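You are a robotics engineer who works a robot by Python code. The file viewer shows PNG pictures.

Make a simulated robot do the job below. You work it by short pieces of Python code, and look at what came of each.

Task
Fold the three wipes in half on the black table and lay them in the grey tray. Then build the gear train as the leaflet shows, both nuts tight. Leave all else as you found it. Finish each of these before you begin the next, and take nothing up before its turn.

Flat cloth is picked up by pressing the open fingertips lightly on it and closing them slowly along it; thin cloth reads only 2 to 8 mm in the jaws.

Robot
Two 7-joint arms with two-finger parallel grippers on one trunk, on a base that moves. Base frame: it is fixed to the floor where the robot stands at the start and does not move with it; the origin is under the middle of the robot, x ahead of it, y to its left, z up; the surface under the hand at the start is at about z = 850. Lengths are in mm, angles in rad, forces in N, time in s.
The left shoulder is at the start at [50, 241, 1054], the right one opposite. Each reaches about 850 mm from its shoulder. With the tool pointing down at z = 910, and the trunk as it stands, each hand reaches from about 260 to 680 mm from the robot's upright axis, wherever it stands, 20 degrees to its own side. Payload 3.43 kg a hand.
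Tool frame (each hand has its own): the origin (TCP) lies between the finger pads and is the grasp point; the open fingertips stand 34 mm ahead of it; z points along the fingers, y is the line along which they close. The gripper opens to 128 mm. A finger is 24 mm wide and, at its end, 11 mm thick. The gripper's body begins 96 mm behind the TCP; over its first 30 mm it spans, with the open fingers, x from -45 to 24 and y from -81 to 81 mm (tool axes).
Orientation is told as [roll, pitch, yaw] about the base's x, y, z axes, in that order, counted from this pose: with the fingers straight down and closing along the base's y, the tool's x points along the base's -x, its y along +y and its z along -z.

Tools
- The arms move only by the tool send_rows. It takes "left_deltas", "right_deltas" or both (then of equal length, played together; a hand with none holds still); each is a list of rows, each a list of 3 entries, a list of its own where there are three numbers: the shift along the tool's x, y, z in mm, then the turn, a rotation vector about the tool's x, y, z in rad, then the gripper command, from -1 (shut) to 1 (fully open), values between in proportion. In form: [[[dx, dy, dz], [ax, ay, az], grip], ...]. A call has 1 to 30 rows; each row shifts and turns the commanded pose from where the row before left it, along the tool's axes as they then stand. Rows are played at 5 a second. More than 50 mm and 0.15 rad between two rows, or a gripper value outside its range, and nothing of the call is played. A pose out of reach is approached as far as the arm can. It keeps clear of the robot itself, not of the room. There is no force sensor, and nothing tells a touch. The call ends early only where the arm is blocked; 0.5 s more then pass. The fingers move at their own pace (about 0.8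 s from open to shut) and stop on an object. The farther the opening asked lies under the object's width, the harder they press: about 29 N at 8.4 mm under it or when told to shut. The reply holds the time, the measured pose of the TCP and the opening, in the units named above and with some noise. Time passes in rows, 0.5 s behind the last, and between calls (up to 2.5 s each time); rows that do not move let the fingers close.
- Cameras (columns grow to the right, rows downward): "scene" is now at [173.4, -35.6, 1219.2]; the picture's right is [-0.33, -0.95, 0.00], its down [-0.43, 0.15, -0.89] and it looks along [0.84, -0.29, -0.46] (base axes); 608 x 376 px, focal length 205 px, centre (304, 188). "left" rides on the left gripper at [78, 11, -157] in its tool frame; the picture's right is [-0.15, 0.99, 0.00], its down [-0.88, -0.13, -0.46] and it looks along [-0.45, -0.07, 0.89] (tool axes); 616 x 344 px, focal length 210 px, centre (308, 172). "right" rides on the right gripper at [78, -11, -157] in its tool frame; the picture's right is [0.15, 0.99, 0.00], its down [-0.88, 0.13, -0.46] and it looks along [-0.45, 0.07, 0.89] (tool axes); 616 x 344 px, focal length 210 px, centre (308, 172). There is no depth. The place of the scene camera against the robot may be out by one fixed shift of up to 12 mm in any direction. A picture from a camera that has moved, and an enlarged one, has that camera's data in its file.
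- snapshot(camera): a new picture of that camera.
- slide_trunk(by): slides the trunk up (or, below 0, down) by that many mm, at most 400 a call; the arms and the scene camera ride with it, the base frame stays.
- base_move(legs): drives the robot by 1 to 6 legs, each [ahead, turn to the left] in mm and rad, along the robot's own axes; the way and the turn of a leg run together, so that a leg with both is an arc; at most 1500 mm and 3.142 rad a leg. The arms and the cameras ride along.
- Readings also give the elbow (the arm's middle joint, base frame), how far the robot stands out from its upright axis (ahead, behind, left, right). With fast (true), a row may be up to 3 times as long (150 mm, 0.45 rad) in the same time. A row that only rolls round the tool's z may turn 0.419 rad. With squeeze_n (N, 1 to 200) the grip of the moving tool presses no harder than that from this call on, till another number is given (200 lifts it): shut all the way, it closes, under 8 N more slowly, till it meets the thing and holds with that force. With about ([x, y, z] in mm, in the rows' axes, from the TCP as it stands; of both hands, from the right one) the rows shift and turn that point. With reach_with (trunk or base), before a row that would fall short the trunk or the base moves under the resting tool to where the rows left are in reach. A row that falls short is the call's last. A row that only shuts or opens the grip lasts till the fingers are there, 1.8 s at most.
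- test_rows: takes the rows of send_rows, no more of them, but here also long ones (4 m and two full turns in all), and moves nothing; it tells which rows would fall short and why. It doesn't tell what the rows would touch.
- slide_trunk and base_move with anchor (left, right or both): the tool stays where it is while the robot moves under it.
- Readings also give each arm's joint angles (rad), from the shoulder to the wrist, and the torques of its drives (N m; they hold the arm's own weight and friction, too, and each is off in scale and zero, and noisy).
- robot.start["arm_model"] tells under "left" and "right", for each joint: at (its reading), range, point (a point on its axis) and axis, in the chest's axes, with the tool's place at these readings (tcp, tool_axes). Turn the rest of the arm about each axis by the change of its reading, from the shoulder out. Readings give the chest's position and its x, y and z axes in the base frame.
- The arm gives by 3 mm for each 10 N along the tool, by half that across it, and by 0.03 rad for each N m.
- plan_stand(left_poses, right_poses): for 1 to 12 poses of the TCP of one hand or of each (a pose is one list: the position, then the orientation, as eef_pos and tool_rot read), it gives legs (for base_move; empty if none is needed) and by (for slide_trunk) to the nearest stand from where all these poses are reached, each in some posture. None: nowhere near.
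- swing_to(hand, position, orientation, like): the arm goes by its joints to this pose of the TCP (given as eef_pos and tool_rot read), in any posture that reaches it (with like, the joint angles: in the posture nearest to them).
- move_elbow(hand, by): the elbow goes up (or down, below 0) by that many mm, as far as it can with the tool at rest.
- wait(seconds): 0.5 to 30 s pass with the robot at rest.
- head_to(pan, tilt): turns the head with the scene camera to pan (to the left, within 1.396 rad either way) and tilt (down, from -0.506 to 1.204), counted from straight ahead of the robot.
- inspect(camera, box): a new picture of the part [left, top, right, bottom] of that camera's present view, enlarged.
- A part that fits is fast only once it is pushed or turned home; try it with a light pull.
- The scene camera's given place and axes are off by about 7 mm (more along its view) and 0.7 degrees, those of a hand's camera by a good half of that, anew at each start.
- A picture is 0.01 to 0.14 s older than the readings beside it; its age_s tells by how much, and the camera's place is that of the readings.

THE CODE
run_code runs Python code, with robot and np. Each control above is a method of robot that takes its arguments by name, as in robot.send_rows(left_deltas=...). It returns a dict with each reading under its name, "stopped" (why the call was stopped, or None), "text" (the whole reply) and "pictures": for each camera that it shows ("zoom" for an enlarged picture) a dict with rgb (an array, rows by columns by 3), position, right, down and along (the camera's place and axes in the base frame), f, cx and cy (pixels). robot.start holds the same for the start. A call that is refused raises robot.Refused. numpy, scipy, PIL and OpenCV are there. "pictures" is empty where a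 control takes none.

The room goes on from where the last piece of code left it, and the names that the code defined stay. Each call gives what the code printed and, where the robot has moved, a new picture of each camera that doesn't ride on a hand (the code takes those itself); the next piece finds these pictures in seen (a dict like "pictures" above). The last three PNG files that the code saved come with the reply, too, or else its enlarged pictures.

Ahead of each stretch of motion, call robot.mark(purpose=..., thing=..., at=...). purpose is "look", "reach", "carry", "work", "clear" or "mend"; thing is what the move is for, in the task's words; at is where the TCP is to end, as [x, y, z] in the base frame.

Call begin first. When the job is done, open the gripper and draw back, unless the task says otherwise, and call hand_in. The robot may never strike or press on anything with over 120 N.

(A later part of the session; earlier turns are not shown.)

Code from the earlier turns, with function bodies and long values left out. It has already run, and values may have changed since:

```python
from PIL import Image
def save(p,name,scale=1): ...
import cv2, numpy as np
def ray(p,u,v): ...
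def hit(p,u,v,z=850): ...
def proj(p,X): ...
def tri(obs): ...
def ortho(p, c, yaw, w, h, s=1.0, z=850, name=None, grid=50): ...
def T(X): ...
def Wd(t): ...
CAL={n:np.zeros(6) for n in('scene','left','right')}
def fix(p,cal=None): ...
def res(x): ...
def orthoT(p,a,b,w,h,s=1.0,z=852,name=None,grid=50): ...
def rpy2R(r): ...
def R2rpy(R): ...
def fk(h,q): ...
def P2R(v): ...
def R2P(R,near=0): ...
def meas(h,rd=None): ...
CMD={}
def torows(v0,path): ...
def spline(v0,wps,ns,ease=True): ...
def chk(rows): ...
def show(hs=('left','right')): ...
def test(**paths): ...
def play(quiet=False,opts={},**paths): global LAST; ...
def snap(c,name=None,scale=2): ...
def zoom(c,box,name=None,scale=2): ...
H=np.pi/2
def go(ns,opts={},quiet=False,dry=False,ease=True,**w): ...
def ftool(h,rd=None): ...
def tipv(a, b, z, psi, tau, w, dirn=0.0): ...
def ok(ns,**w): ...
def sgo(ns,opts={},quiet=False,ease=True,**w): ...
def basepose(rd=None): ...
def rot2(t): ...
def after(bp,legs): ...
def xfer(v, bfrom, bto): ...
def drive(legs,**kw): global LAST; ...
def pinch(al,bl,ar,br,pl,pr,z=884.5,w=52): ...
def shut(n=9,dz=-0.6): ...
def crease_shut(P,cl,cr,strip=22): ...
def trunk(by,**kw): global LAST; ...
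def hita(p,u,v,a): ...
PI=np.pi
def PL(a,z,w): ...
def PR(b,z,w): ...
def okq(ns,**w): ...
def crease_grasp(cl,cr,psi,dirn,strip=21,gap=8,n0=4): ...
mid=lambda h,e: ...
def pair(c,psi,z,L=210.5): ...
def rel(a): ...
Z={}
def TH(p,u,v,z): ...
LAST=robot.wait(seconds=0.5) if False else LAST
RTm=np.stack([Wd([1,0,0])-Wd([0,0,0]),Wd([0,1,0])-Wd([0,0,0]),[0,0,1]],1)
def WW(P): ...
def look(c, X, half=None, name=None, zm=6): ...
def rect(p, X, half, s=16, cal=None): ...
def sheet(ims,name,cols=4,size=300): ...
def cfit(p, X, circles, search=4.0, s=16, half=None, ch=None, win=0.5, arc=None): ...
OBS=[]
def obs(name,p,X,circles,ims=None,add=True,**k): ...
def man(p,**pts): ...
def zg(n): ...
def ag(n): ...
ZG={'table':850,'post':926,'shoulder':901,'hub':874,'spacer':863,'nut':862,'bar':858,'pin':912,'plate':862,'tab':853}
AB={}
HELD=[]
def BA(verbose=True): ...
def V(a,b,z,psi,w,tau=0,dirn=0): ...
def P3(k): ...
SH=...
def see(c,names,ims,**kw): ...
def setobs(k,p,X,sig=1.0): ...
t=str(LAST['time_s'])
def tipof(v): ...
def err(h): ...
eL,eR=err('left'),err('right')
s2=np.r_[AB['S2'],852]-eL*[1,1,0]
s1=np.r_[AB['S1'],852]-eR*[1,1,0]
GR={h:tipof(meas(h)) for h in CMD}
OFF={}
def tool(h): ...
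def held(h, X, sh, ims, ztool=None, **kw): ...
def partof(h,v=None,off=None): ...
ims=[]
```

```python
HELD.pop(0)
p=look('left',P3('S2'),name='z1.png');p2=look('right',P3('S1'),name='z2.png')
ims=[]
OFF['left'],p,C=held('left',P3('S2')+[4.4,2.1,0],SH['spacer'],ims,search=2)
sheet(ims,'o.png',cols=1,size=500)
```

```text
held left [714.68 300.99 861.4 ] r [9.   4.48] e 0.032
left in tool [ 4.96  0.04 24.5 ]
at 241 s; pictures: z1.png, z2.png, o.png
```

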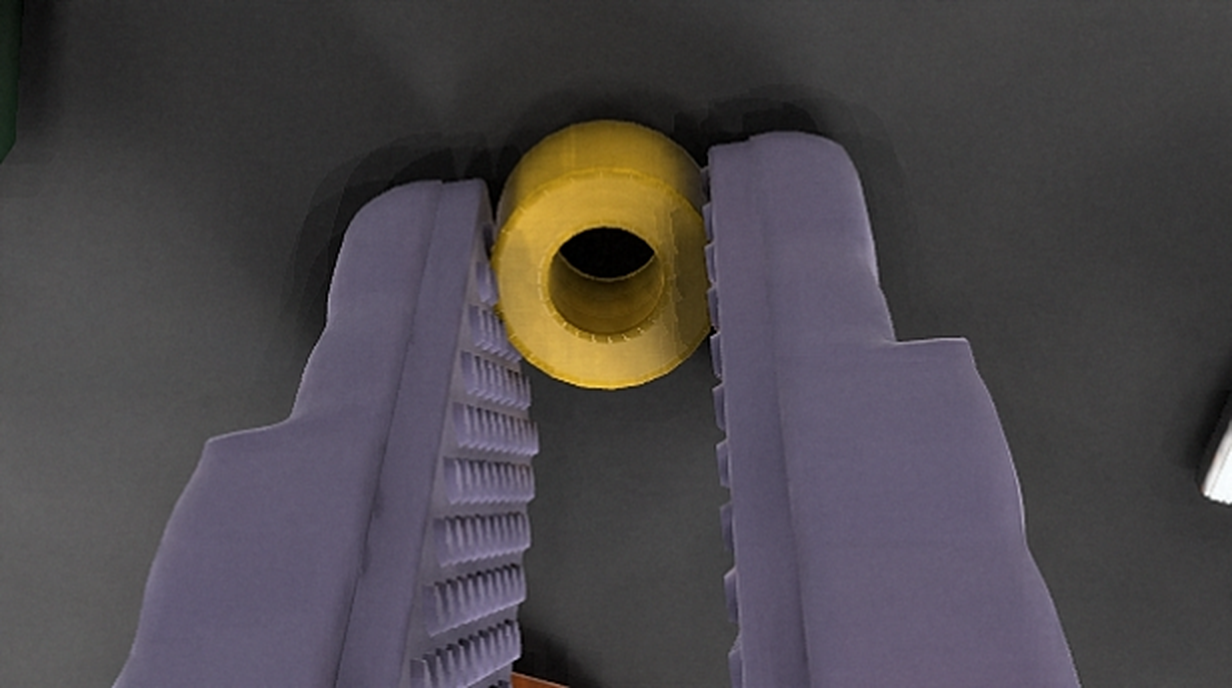

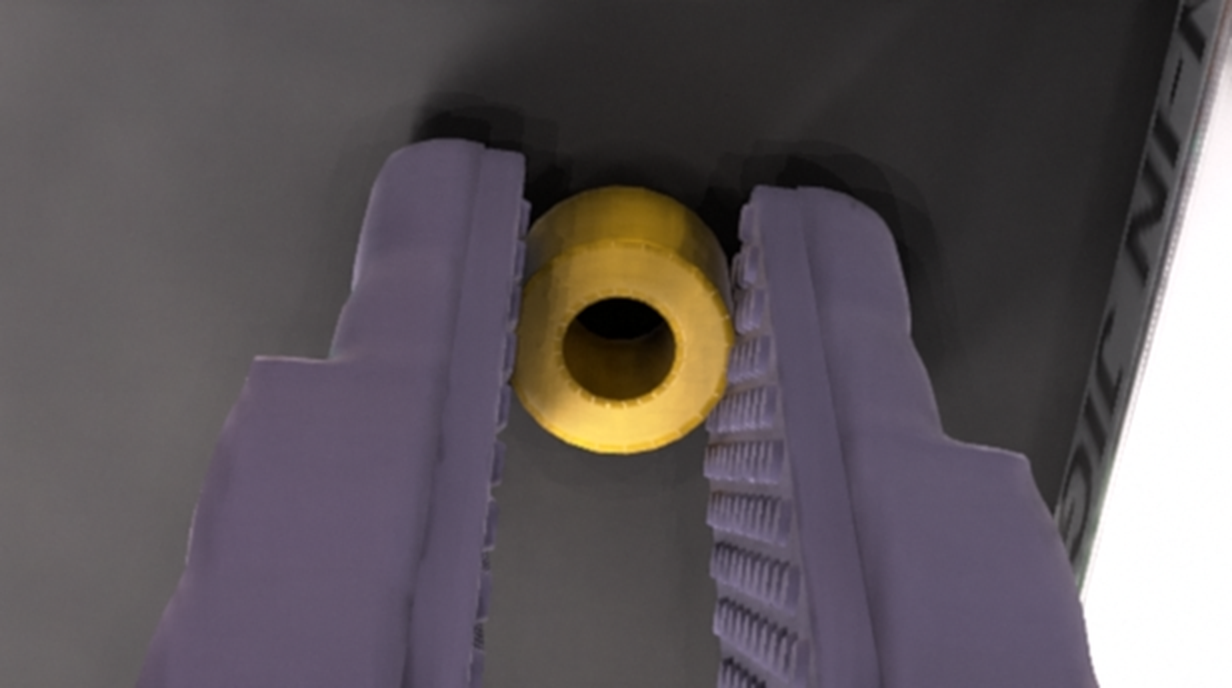

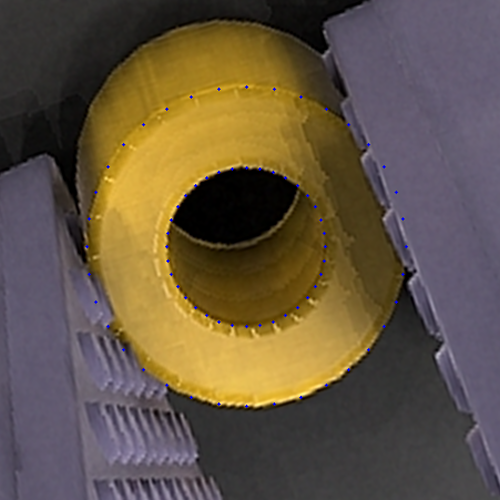

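```python
pt,Rt=tool('left');p['pt'],p['Rt']=pt,Rt;HELD.append(('left',p,proj(fix(p),WW(C)),OFF['left'][2]))
BA(False);print({k:AB[k].round(2) for k in ('p1','p2','p3','p4')},CAL)
def reoff(i):
    c,p,uv,zt=HELD[i];q=fix(p);o=p['Rt'].T@(q['position']-p['pt']);d=p['Rt'].T@ray(q,*uv);return o+d*(zt-o[2])/d[2]
OFF['right']=reoff(0);OFF['left']=reoff(1);print(OFF)
def aim(h,X,psi,w,tau=0,dirn=0,e=(0,0,0)):
    v=np.array(tipv(0,0,0,psi,tau,w,dirn));d=partof(h,v)
    v[:3]+=np.asarray(X,float)-d-np.asarray(e,float);return v
def perr(h): return partof(h)-partof(h,CMD[h])
e=perr('right')*[1,1,0]
robot.mark(purpose='carry',thing='yellow spacer onto the rightmost pin',at=Wd([*AB['p4'],899]).tolist())
go([3,3,3],right=[aim('right',[655,80,905],-H,6),aim('right',[695,57,932],-H,6),aim('right',[*AB['p4'],927],-H,6,e=e)])
print('part',partof('right'),'pin',AB['p4'])
ims=[]
held('right',partof('right'),SH['spacer'],ims,ztool=OFF['right'][2],search=2)
held('left',partof('left'),SH['spacer'],ims,ztool=OFF['left'][2],search=2)
see('right',['p1','p2','p3'],ims,search=1.5,half=7);see('right',['L_top'],ims,search=1.5,half=7)
sheet(ims,'o.png',cols=3)
look('right',P3('p4'),name='z1.png');look('scene',P3('p4'),name='z2.png')
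```

```text
{'p1': array([720.2 , 166.58]), 'p2': array([720.51, 125.83]), 'p3': array([720.91,  80.  ]), 'p4': array([721.4 ,  41.86])} {'scene': array([13.87, 11.2 , -5.69,  0.01, -0.01,  0.01]), 'left': array([ 1.99,  0.2 ,  0.69,  0.  , -0.01, -0.  ]), 'right': array([ 0.61, -2.08,  4.9 , -0.01, -0.  ,  0.  ])}
{'left': array([ 4.83, -0.  , 24.5 ]), 'right': array([ 0.06,  0.01, 25.5 ])}
t 242.8 chest [ 178.28   60.41 1056.8 ]
right meas [722.17  42.38 952.2   -1.56   0.     0.01  16.8 ] d [-0.3  0.3 -0.3] elb [ 521. -178. 1159.] q [ 1.92  0.05 -1.75  0.96 -1.19  1.64 -0.69] tq [14.09  1.61  4.51 -2.51  0.19 -0.07 -0.04]
part [722.05  42.52 926.7 ] pin [721.4   41.86]
held right [721.98  42.27 926.7 ] r [8.71 4.31] e 0.073
right in tool [-0.19 -0.06 25.5 ]
held left [714.56 301.43 861.4 ] r [9.02 4.46] e 0.043
left in tool [ 4.84 -0.04 24.5 ]
p1 right [720.77 166.28 908.19] r [3.54] e 0.067
p2 right [720.53 125.5  908.19] r [2.59] e 0.025
p3 right [721.06  79.31 908.19] r [2.16] e 0.059
numpy/_core/fromnumeric.py:3860: RuntimeWarning: Mean of empty slice.
  return _methods._mean(a, axis=axis, dtype=dtype,
numpy/_core/_methods.py:144: RuntimeWarning: invalid value encountered in scalar divide
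  ret = ret.dtype.type(ret / rcount)
L_top right [721.17 209.89 923.44] r [3.1] e nan
at 243 s; pictures: scene, o.png, z1.png, z2.png
```

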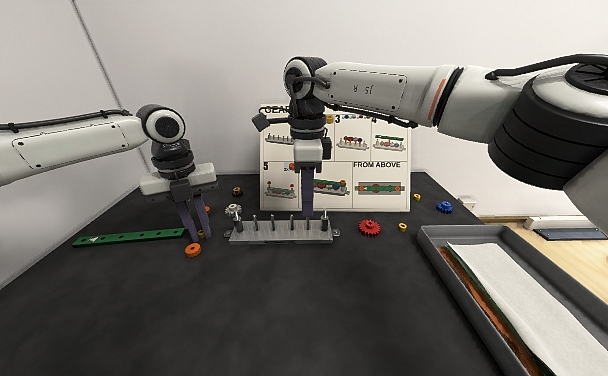

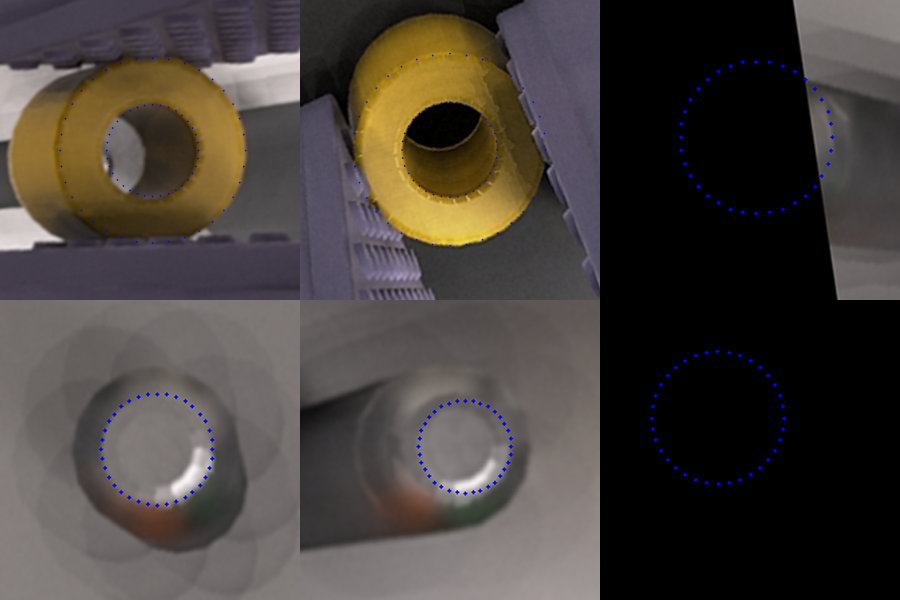

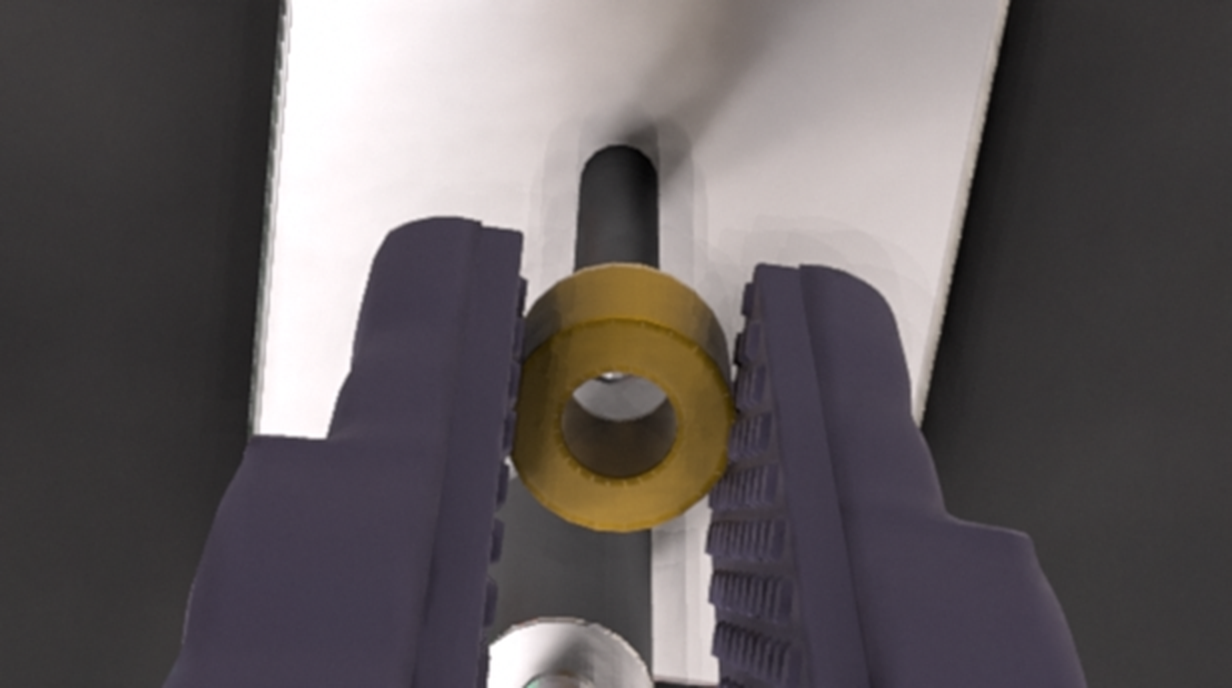

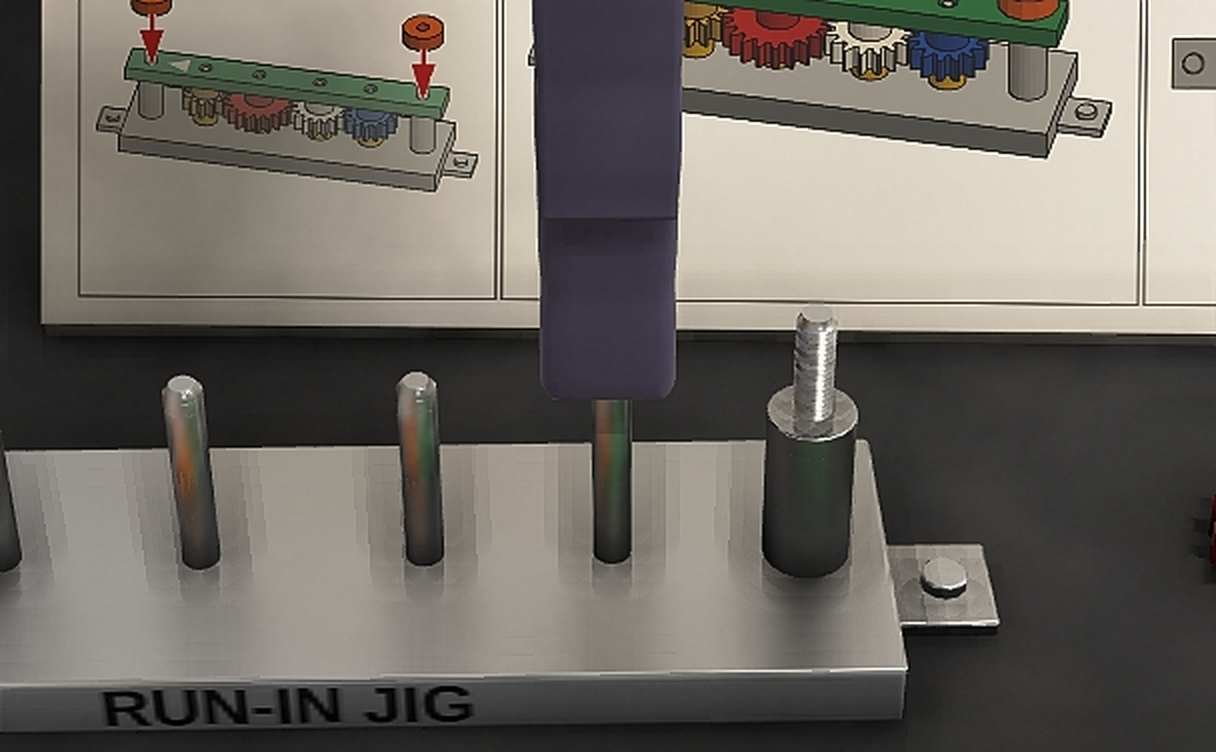

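```python
OBS[:]=[o for o in OBS if not(o[1]['t']==LAST['time_s'] and o[0] in('p1','L_top'))]
OBS[:]=[(o[0],o[1],o[2],1.0) if (o[0][0]=='p' and len(o)==3) else o for o in OBS]
e=perr('right')*[1,1,0];tg=AB['p4']+[.05,-.4]
go([2,2,4],right=[aim('right',[*tg,921],-H,6,e=e),aim('right',[*tg,912],-H,6,e=e),aim('right',[*tg,874.6],-H,6,e=e)])
print('part',partof('right'),'pin',tg,perr('right'))
ims=[]
held('right',partof('right'),SH['spacer'][:1],ims,ztool=OFF['right'][2],search=2)
look('right',partof('right'),name='z1.png')
```

```text
t 244.6 chest [ 178.13   60.27 1056.1 ]
right meas [721.3   41.41 900.3   -1.56   0.     0.01  16.8 ] d [-0.57  0.39  0.2 ] elb [ 526. -187. 1141.] q [ 1.86  0.08 -1.81  1.04 -1.2   1.53 -0.66] tq [12.65  1.48  4.32 -1.91  0.02 -0.36  0.04]
part [721.18  41.55 874.8 ] pin [721.45  41.46] [-0.7   0.47  0.2 ]
held right [720.81  40.94 874.8 ] r [8.97] e 0.1
right in tool [-0.53 -0.37 25.5 ]
at 245 s; pictures: scene, z1.png
```

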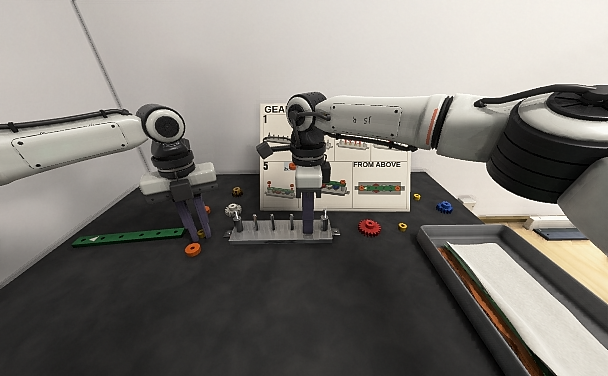

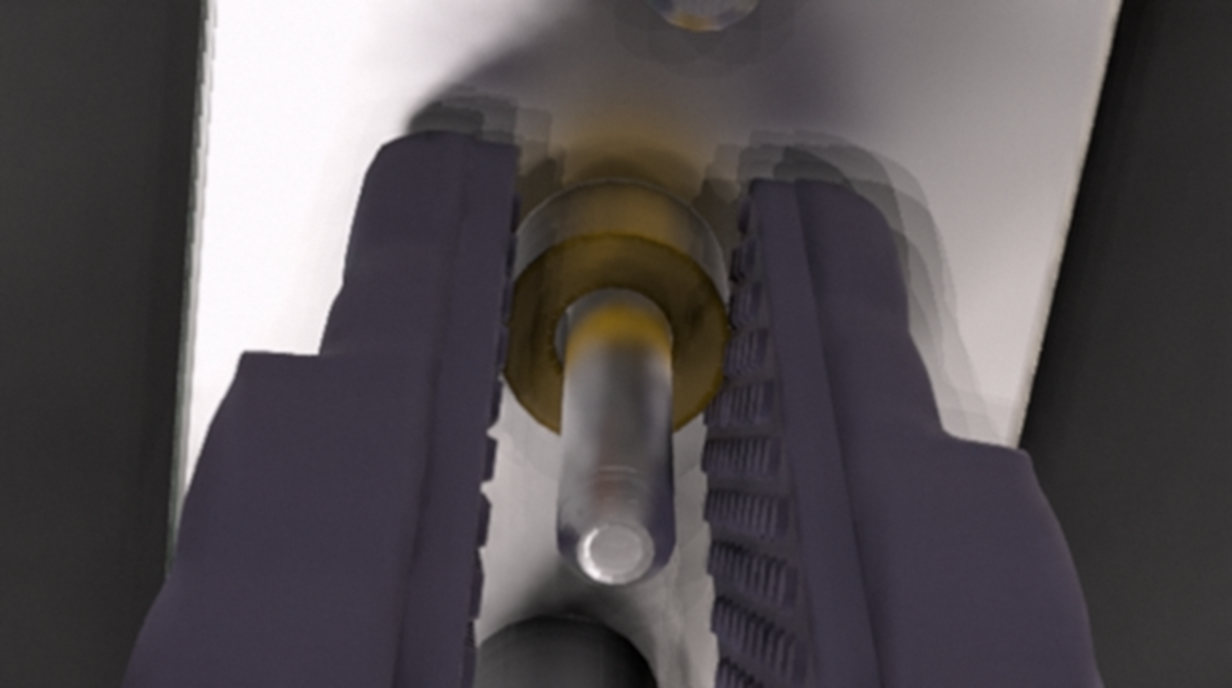

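```python
ims=[];see('right',['p4'],ims,search=1.5,half=7);OBS[-1]=OBS[-1]+(1.0,)
s=fix(Z['B_s'])
BL=TH(Z['B_s'],520/2,421/2,851);BR=TH(Z['B_s'],820/2,423/2,851);print('leaflet foot',BL,BR)
print('foot by left cam',TH(Z['B_l'],880/2,345/2,851),'prop back',TH(Z['B_l'],1129/2,218/2,851))
# panel crossing points seen by scene and right camera
for nm,us,ur in (('mid-left',(526,322),(1222,200)),):
    pass
for z in (1000,1050,1100,1150): print(z,TH(Z['B_s'],520/2,207/2,z).round(0),TH(Z['B_s'],822/2,206/2,z).round(0))
zl=zoom('scene',[385,165,475,225],'z1.png')
sheet(ims,'o.png',cols=1)
```

```text
p4 right [721.48  41.29 908.19] r [2.45] e 0.068
leaflet foot [814.12 177.97 851.  ] [ 804.71 -246.61  851.  ]
foot by left cam [813.71 174.05 851.  ] prop back [1005.1   170.36  851.  ]
1000 [1738.  334. 1000.] [1690. -602. 1000.]
1050 [1403.  265. 1050.] [1366. -447. 1050.]
1100 [1068.  195. 1100.] [1043. -291. 1100.]
1150 [ 733.  126. 1150.] [ 719. -135. 1150.]
at 245 s; pictures: z1.png, o.png
```

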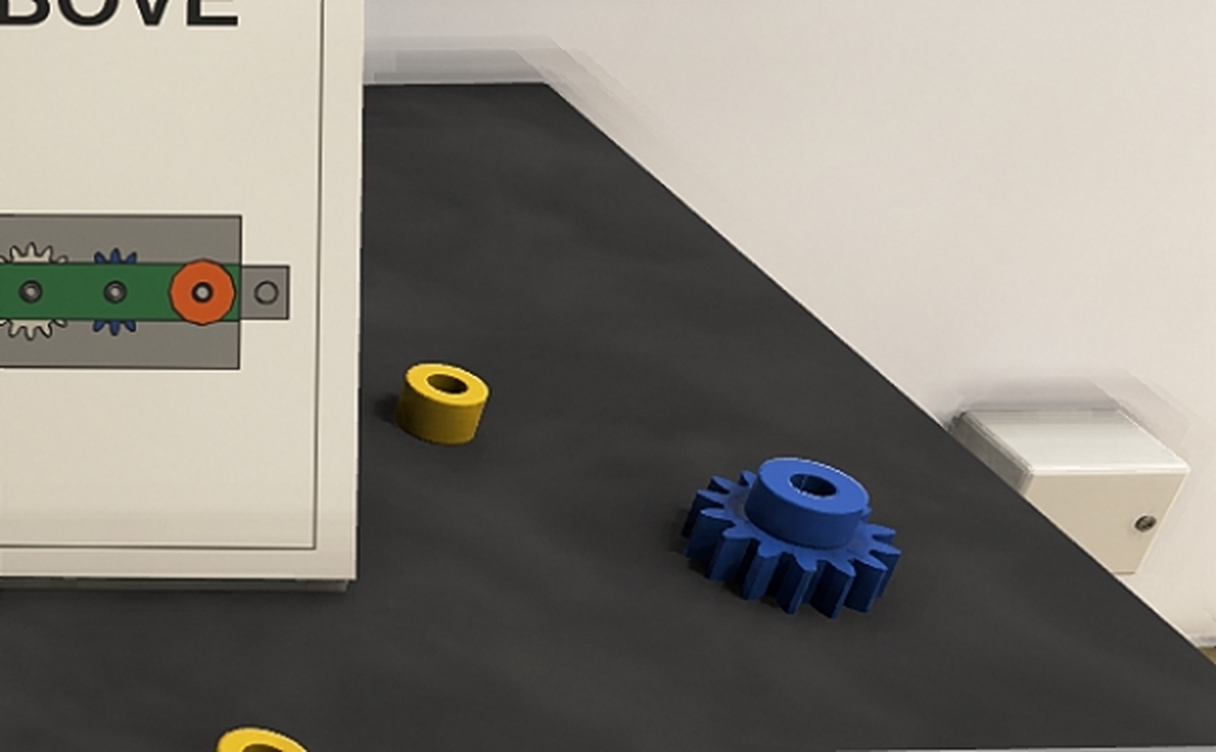

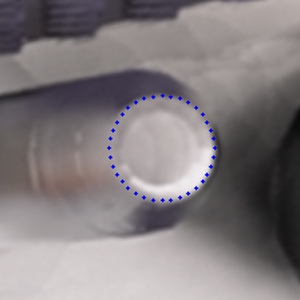

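```python
BA(False);print({k:AB[k].round(2) for k in ('p1','p2','p3','p4','S3')})
OFF['left']=reoff(1)
tr=tipof(CMD['right']);a4,b4=tr[:2]
robot.mark(purpose='clear',thing='yellow spacer on the rightmost pin',at=Wd([a4,b4,920]).tolist())
go([3],right=[V(a4,b4,tr[2]+3,-H,28)],ease=False)
robot.mark(purpose='carry',thing='yellow spacer onto the leftmost pin',at=Wd([*AB['p1'],950]).tolist())
S3=AB['S3']
sgo([3,3,3,3],right=[V(a4,b4-2,925,-H,30),V(726,-50,935,-1.65,31),V(733,-165,905,-1.8,31),V(*S3,880,-1.85,31)],
   left=[aim('left',[715,299,900],-2.6,6),aim('left',[718,262,942],-2.15,6),aim('left',[720,195,944],-1.7,6),aim('left',[*AB['p1'],927],-H,6)])
print('part',partof('left'),'pin',AB['p1'])
ims=[]
held('left',partof('left'),SH['spacer'],ims,ztool=OFF['left'][2],search=2)
see('left',['L_top','p2'],ims,search=1.5,half=7)
see('left',['N1'],ims,search=2)
see('right',['S3','red'],ims,search=3)
sheet(ims,'o.png',cols=3)
look('left',P3('p1'),name='z1.png');look('scene',P3('p3'),name='z2.png',zm=5)
```

```text
{'p1': array([720.3 , 166.63]), 'p2': array([720.58, 125.89]), 'p3': array([721.04,  79.85]), 'p4': array([721.48,  41.7 ]), 'S3': array([ 733.92, -195.23])}
t 245.9 chest [ 178.28   60.41 1056.  ]
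right meas [721.16  41.27 902.7   -1.56   0.     0.01  27.7 ] d [-0.71  0.25 -0.4 ] elb [ 526. -187. 1142.] q [ 1.87  0.08 -1.81  1.04 -1.2   1.54 -0.65] tq [14.01  1.74  4.91 -2.19  0.18 -0.16  0.  ]
t 249.2 chest [ 178.28   60.41 1057.5 ]
right meas [ 733.74 -195.02  913.1    -1.84    0.      0.     30.7 ] d [-0.18  0.22 -0.9 ] elb [ 476. -348. 1140.] q [ 1.91  0.63 -1.85  1.26 -1.28  1.58 -0.7 ] tq [13.59 -0.94  5.24 -1.73  0.14 -0.12  0.02]
left meas [720.65 162.57 951.6   -1.57   0.     0.    16.4 ] d [0.36 0.9  0.1 ] elb [ 513.  377. 1159.] q [ 1.93  0.31 -1.74  1.19  1.9  -1.65 -0.7 ] tq [14.65  0.14  5.63 -0.47 -0.14  0.13 -0.03]
part [720.61 167.58 927.11] pin [720.3  166.63]
held left [719.87 167.64 927.11] r [8.82 4.58] e 0.1
left in tool [ 5.02 -0.75 24.5 ]
L_top left [719.64 208.71 923.53] r [2.95] e 0.021
p2 left [720.11 126.05 908.26] r [2.16] e 0.05
N1 left [660.69 296.51 865.38] r [4.36] e 0.014
S3 right [ 733.36 -195.06  861.39] r [9.03 4.4 ] e 0.02
red right [ 731.26 -111.86  871.48] r [10.51  4.42] e 0.03
at 249 s; pictures: scene, o.png, z1.png, z2.png
```

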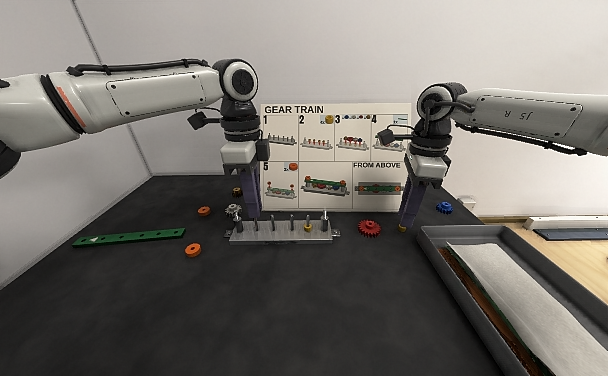

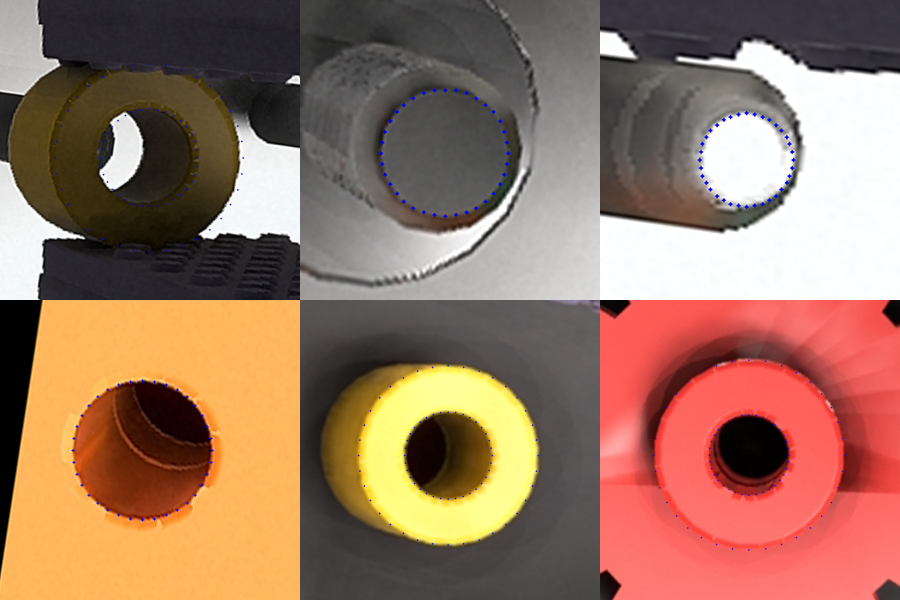

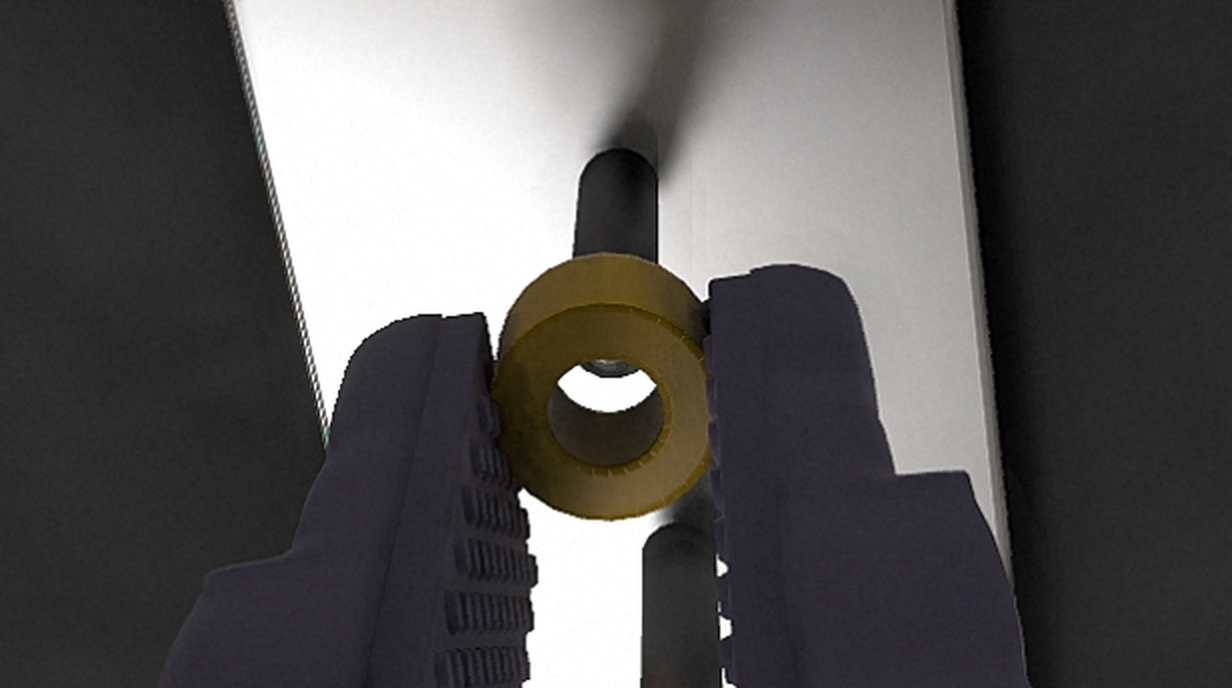

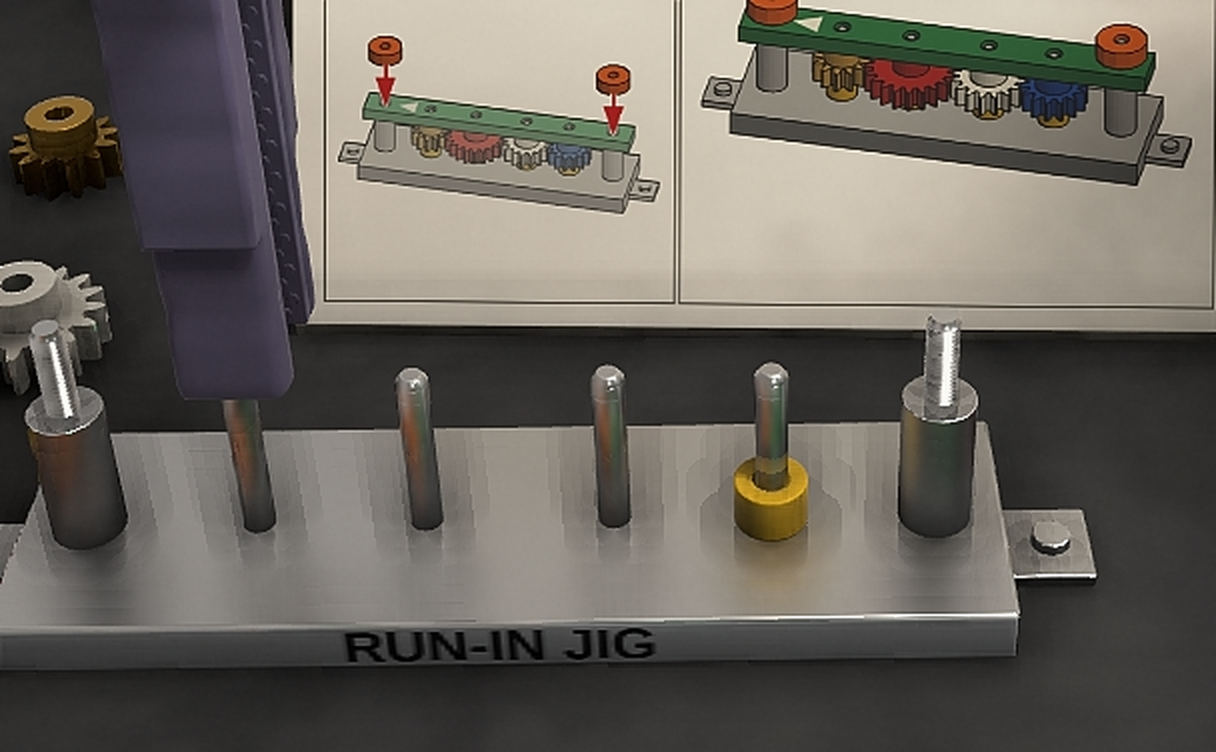

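```python
OBS[:]=[(o[0],o[1],o[2],1.0) if (zg(o[0]) in('pin','post') and len(o)==3) else o for o in OBS]
e=perr('left')*[1,1,0];tg=np.array([719.95,166.85])
eR=err('right')*[1,1,0];s3=np.array([733.4,-195.06,852.3])-eR
robot.mark(purpose='carry',thing='yellow spacer onto the leftmost pin',at=Wd([tg[0],tg[1]-5,899]).tolist())
go([2,2,4],left=[aim('left',[*tg,921],-H,6,e=e),aim('left',[*tg,912],-H,6,e=e),aim('left',[*tg,874.4],-H,6,e=e)],
  right=[V(*s3+[0,0,10],-1.85,29),V(*s3+[0,0,.3],-1.85,25),V(*s3,-1.85,6)])
print('part',partof('left'),'pin',tg,perr('left'))
ims=[]
see('left',['p1'],ims,search=1.5,half=7);OBS[-1]=OBS[-1]+(1.0,)
OFF['right'],p,C=held('right',np.r_[733.4,-195.06,ZG['spacer']],SH['spacer'],ims,search=6)
sheet(ims,'o.png',cols=2,size=400)
look('left',partof('left'),name='z1.png');
```

```text
t 251.1 chest [ 178.13   60.27 1056.8 ]
left meas [720.2  161.3  899.6   -1.57   0.     0.    16.4 ] d [0.57 0.37 0.7 ] elb [ 519.  384. 1133.] q [ 1.84  0.34 -1.76  1.26  1.84 -1.56 -0.67] tq [13.85 -0.02  4.77  0.15  0.05  0.19  0.02]
right meas [ 733.94 -195.23  885.7    -1.84    0.01    0.01   16.4 ] d [ 0.23  0.19 -0.6 ] elb [ 477. -350. 1132.] q [ 1.89  0.63 -1.9   1.29 -1.28  1.52 -0.7 ] tq [12.93 -0.7   5.34 -1.73  0.18 -0.14 -0.02]
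part [720.17 166.32 875.11] pin [719.95 166.85] [0.53 0.42 0.71]
p1 left [719.63 166.7  908.26] r [2.06] e 0.079
held right [ 733.53 -194.94  861.39] r [8.97 4.44] e 0.029
right in tool [ 0.07 -0.31 24.31]
at 251 s; pictures: scene, o.png, z1.png
```

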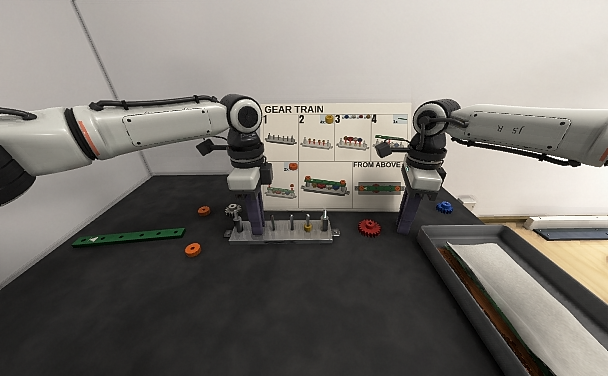

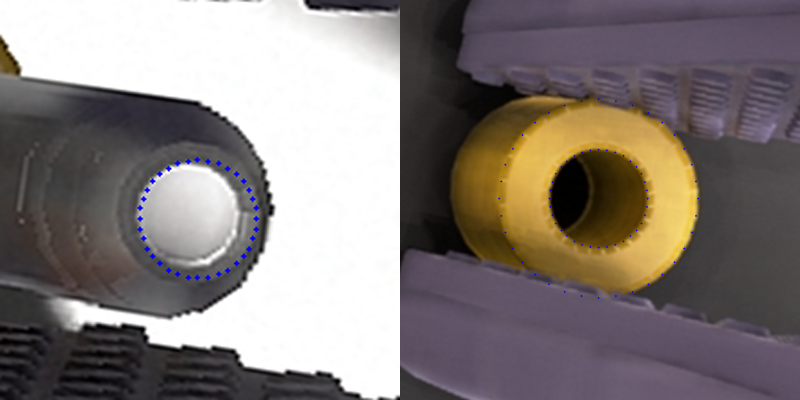

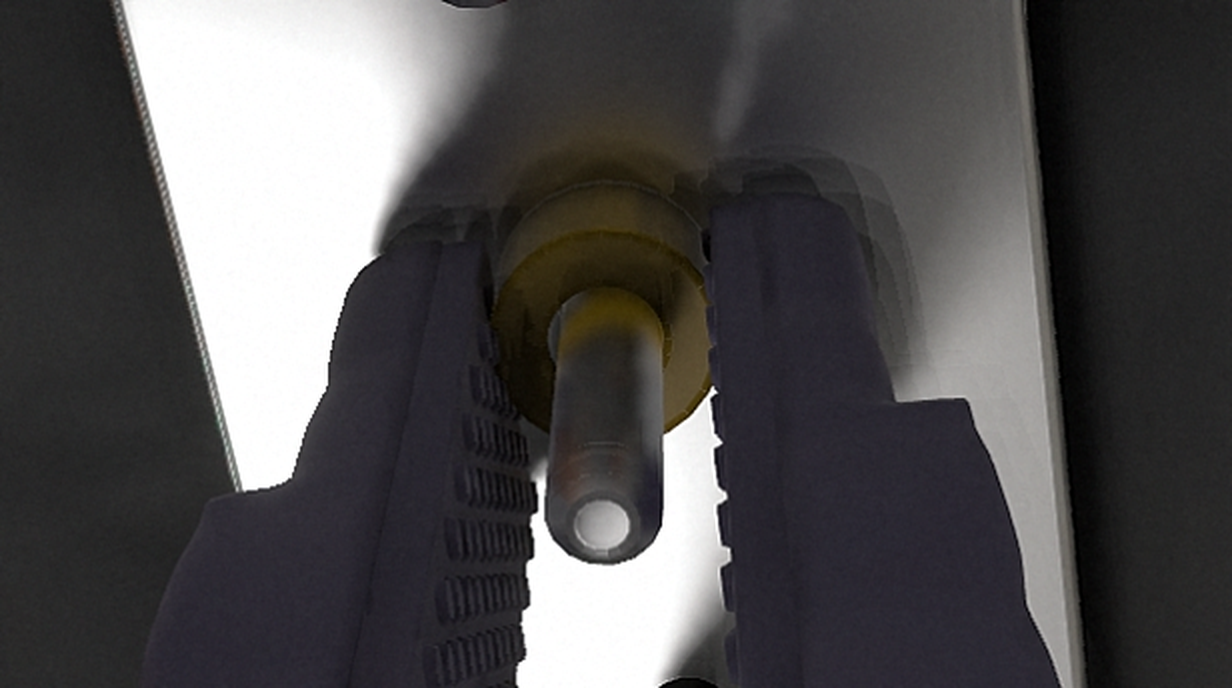

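```python
OBS.pop();setobs('p1',Z['l'+str(LAST['time_s'])+'p1'],[719.85,166.95,ZG['pin']])
pt,Rt=tool('right');p['pt'],p['Rt']=pt,Rt;HELD.append(('right',p,proj(fix(p),WW(C)),OFF['right'][2]))
BA(False);OFF['right']=reoff(-1);print({k:AB[k].round(2) for k in ('p1','p2','p3','p4')},OFF['right'])
tl=tipof(CMD['left']);a1,b1=tl[:2]
robot.mark(purpose='clear',thing='yellow spacer on the leftmost pin',at=Wd([a1,b1,920]).tolist())
go([3],left=[V(a1,b1,tl[2]+3,-H,28)],right=[aim('right',[734,-193,885],-1.85,6)],ease=False,quiet=True)
robot.mark(purpose='carry',thing='yellow spacer onto the second pin',at=Wd([*AB['p2'],951]).tolist())
sgo([3,3,3,3],left=[V(a1,b1+2,928,-H,31),V(735,235,944,-1.65,33),V(755,320,946,-1.8,34),V(762,352,946,-1.85,34)],
   right=[aim('right',[730,-130,928],-1.75,6),aim('right',[724,-15,945],-1.63,6),aim('right',[721,95,942],-H,6),aim('right',[*AB['p2'],927],-H,6)])
print('part',partof('right'),'pin',AB['p2'])
ims=[]
held('right',partof('right'),SH['spacer'],ims,ztool=OFF['right'][2],search=2)
see('right',['L_top','p1','p3'],ims,search=1.5,half=7)
see('left',['N2','h6','h4','h3','S2'][:4],ims,search=2)
sheet(ims,'o.png',cols=4)
look('right',P3('p2'),name='z1.png');
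```

```text
{'p1': array([720.19, 166.74]), 'p2': array([720.47, 126.02]), 'p3': array([720.93,  80.01]), 'p4': array([721.38,  41.88])} [ 0.19 -0.21 24.31]
t 255.2 chest [ 178.28   60.26 1057.9 ]
left meas [761.66 352.87 979.7   -1.85  -0.01  -0.    34.2 ] d [-0.34  0.87 -0.3 ] elb [ 484.  452. 1153.] q [ 1.94  0.57 -1.75  0.98  1.82 -1.76 -1.44] tq [15.46 -2.53  4.83  0.08 -0.16  0.07  0.01]
right meas [719.52 125.88 951.2   -1.56   0.     0.01  16.4 ] d [-1.16  0.06 -0.11] elb [ 509.  -84. 1145.] q [ 1.88 -0.26 -1.74  0.59 -1.19  1.69 -0.73] tq [14.1   3.37  3.15 -1.93  0.22 -0.28  0.04]
part [719.18 126.12 926.89] pin [720.47 126.02]
held right [719.08 125.81 926.89] r [8.79 4.52] e 0.096
right in tool [-0.13 -0.33 24.31]
L_top right [719.88 208.31 923.68] r [2.95] e 0.022
p1 right [720.27 166.41 908.41] r [2.13] e 0.044
p3 right [721.22  80.12 908.41] r [2.58] e 0.043
N2 left [801.06 330.93 865.61] r [4.35] e 0.023
h6 left [718.33 366.76 859.49] r [4.73] e 0.023
h4 left [708.61 444.08 859.49] r [4.75] e 0.014
h3 left [702.88 489.54 859.49] r [4.74] e 0.017
at 255 s; pictures: scene, o.png, z1.png
```

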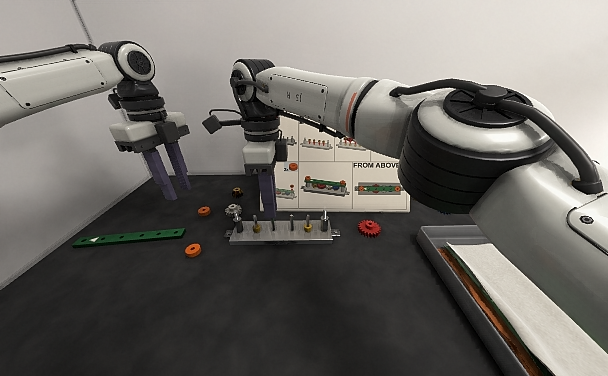

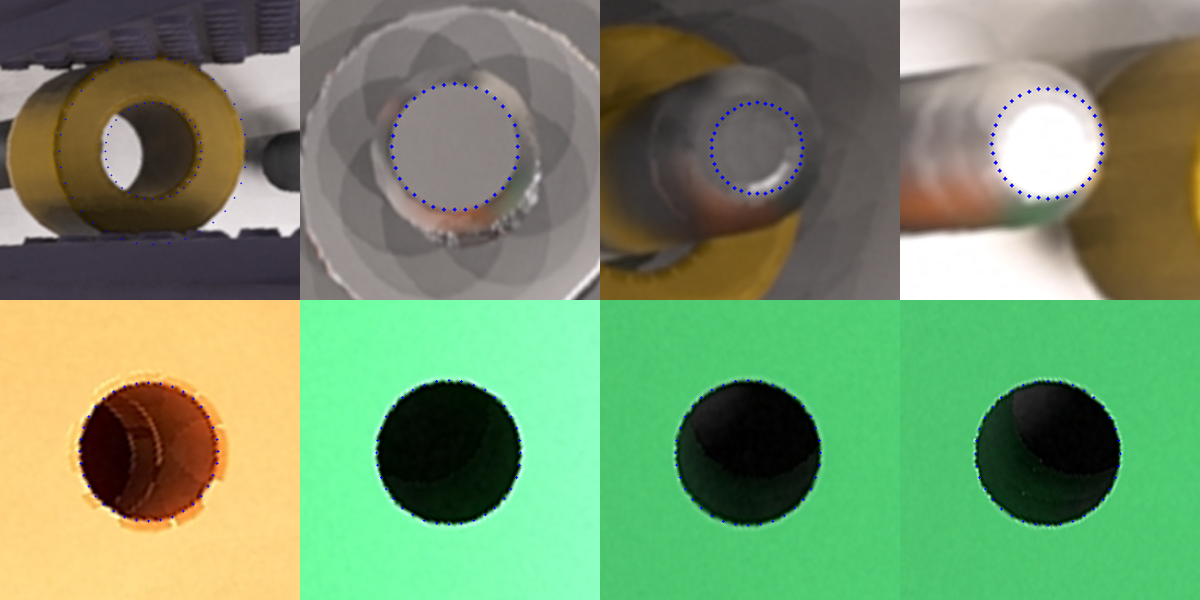

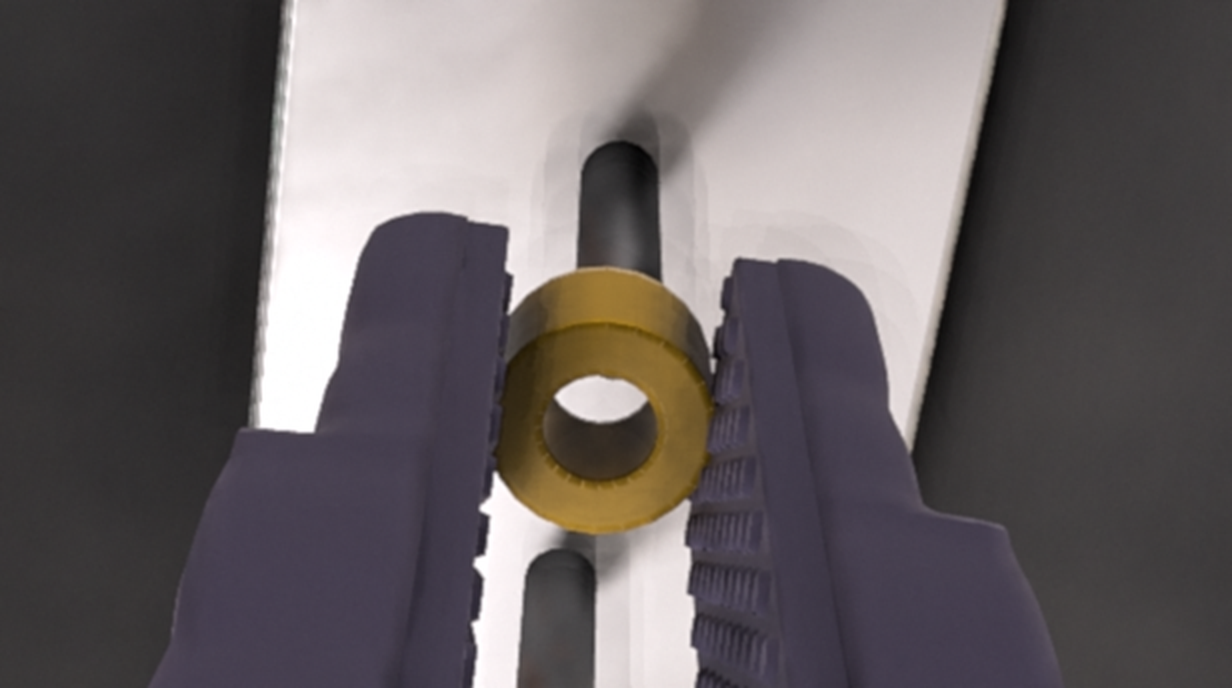

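```python
OBS[:]=[(o[0],o[1],o[2],1.0) if (zg(o[0]) in('pin','post') and len(o)==3) else o for o in OBS]
e=np.array([-1.1,.2,0]);tg=np.array([720.65,125.9])
go([2,2,4],right=[aim('right',[*tg,921],-H,6,e=e),aim('right',[*tg,912],-H,6,e=e),aim('right',[*tg,874.5],-H,6,e=e)])
print('part',partof('right'),'pin',tg,perr('right'))
ims=[];see('right',['p2'],ims,search=1.5,half=7);OBS[-1]=OBS[-1]+(1.0,)
sheet(ims,'o.png',cols=1)
look('right',partof('right'),name='z1.png');
def lean(a,b,z,tau,d,w): return tipv(a,b,z,-PI+d,tau,w,d)
a2,b2,z2=tipof(CMD['right'])
for tau,d in ((.25,.1),(.33,.12),(.4,.12)):
    print(tau,okq([3,4,4,4,4,3],right=[V(a2,b2,930,-H,28),V(735,-60,945,-2.0,28),lean(770,-270,940,.2,.4,28),lean(845,-297,915,tau,d,28),lean(862,-294,875,tau,d,28),lean(869,-293.4,854,tau,d,28)])[1][:400])
```

```text
t 257.1 chest [ 178.21   60.34 1057.9 ]
right meas [720.65 125.86 899.4   -1.57   0.     0.01  16.4 ] d [-1.32  0.35  0.59] elb [ 519.  -97. 1123.] q [ 1.8  -0.22 -1.77  0.7  -1.23  1.59 -0.68] tq [12.93  2.89  3.38 -1.7   0.1  -0.36  0.01]
part [720.31 126.12 875.09] pin [720.65 125.9 ] [-1.44  0.42  0.59]
p2 right [720.61 125.9  908.41] r [2.46] e 0.041
0.25 every row is in reach
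0.33 every row is in reach
0.4 every row is in reach
at 257 s; pictures: scene, o.png, z1.png
```

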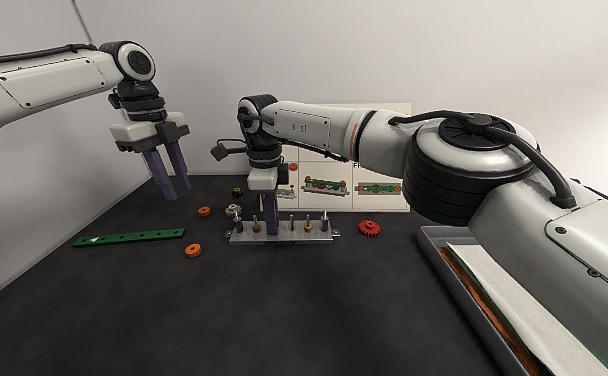

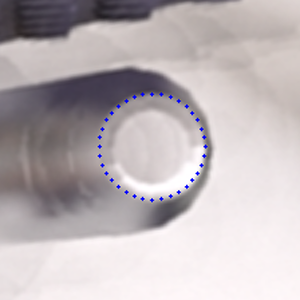

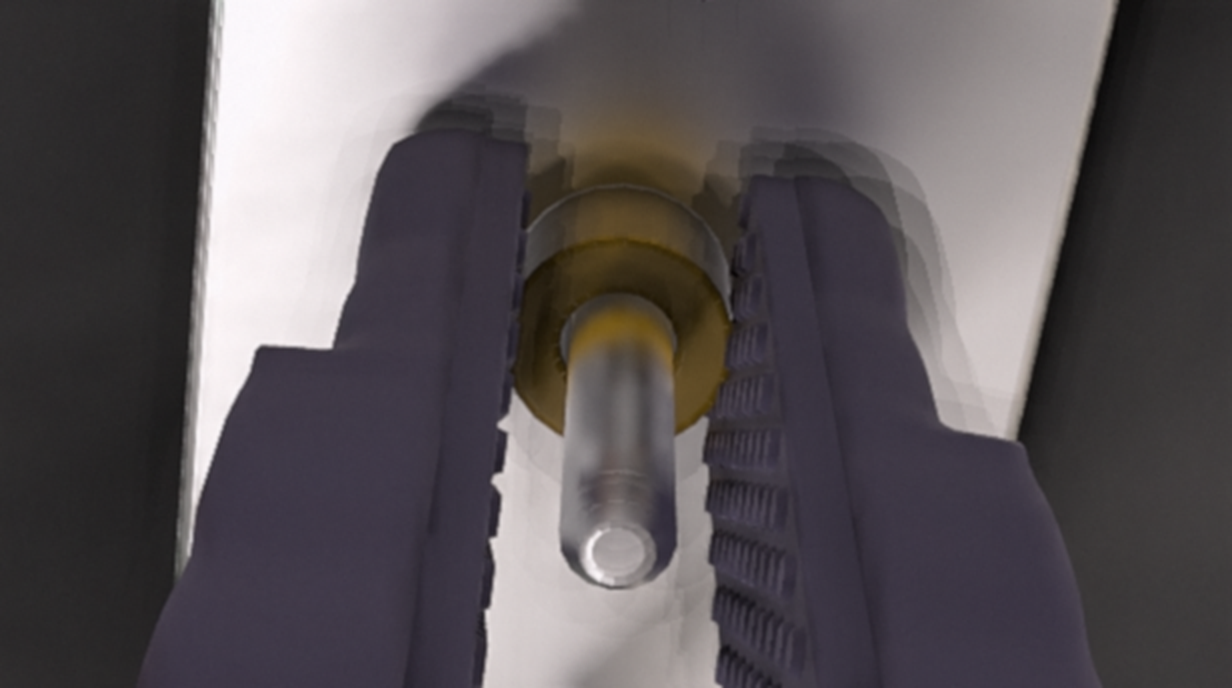

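```python
def boxes(h,w):
    s=1 if h=='left' else -1;B=[]
    for sg in (1,-1):
        for x,t,z0,z1 in ((10.5,11.5,7,34),(12,20,-40,7),(14,27,-96,-40)):
            B.append(([-x,x],sorted([sg*w/2,sg*(w/2+t)]),[z0,z1]))
    B+=[([-45,24],[-81,81],[-126,-96]),([-45,30],[-83,83],[-160,-126]),([58,110],[s*11-32,s*11+32] if 0 else [-25,25],[-195,-145]),([-72,-45],[-22,22],[-175,-110]),([-50,50],[-50,50],[-290,-160])]
    return B
def hpts(h,v,n=5):
    R=P2R(v);p=Wd(v[:3]);out=[]
    for x,y,z in boxes(h,max(v[6],0)):
        g=np.stack(np.meshgrid(np.linspace(*x,n),np.linspace(*y,2*n),np.linspace(*z,n)),-1).reshape(-1,3);out.append(g)
    g=np.vstack(out);return (g@R.T+p-Wd([0,0,0]))@RTm,g
pz=zoom('scene',[95,40,325,250]);im=cv2.resize(np.asarray(pz['rgb']).astype(np.uint8),None,fx=2,fy=2,interpolation=cv2.INTER_CUBIC)
for h in CMD:
    v=meas(h);R=P2R(v);p0=Wd(v[:3])
    for x,y,z in boxes(h,v[6]):
        c=np.array([[a,b,d] for a in x for b in y for d in z]);uv=proj(fix(pz),c@R.T+p0)*2
        for i in range(8):
            for j in (1,2,4):
                if not i&j: cv2.line(im,tuple(uv[i].round().astype(int)),tuple(uv[i|j].round().astype(int)),(0,255,0),1)
Image.fromarray(im).save('o.png')
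```

```text
at 257 s; pictures: o.png
```

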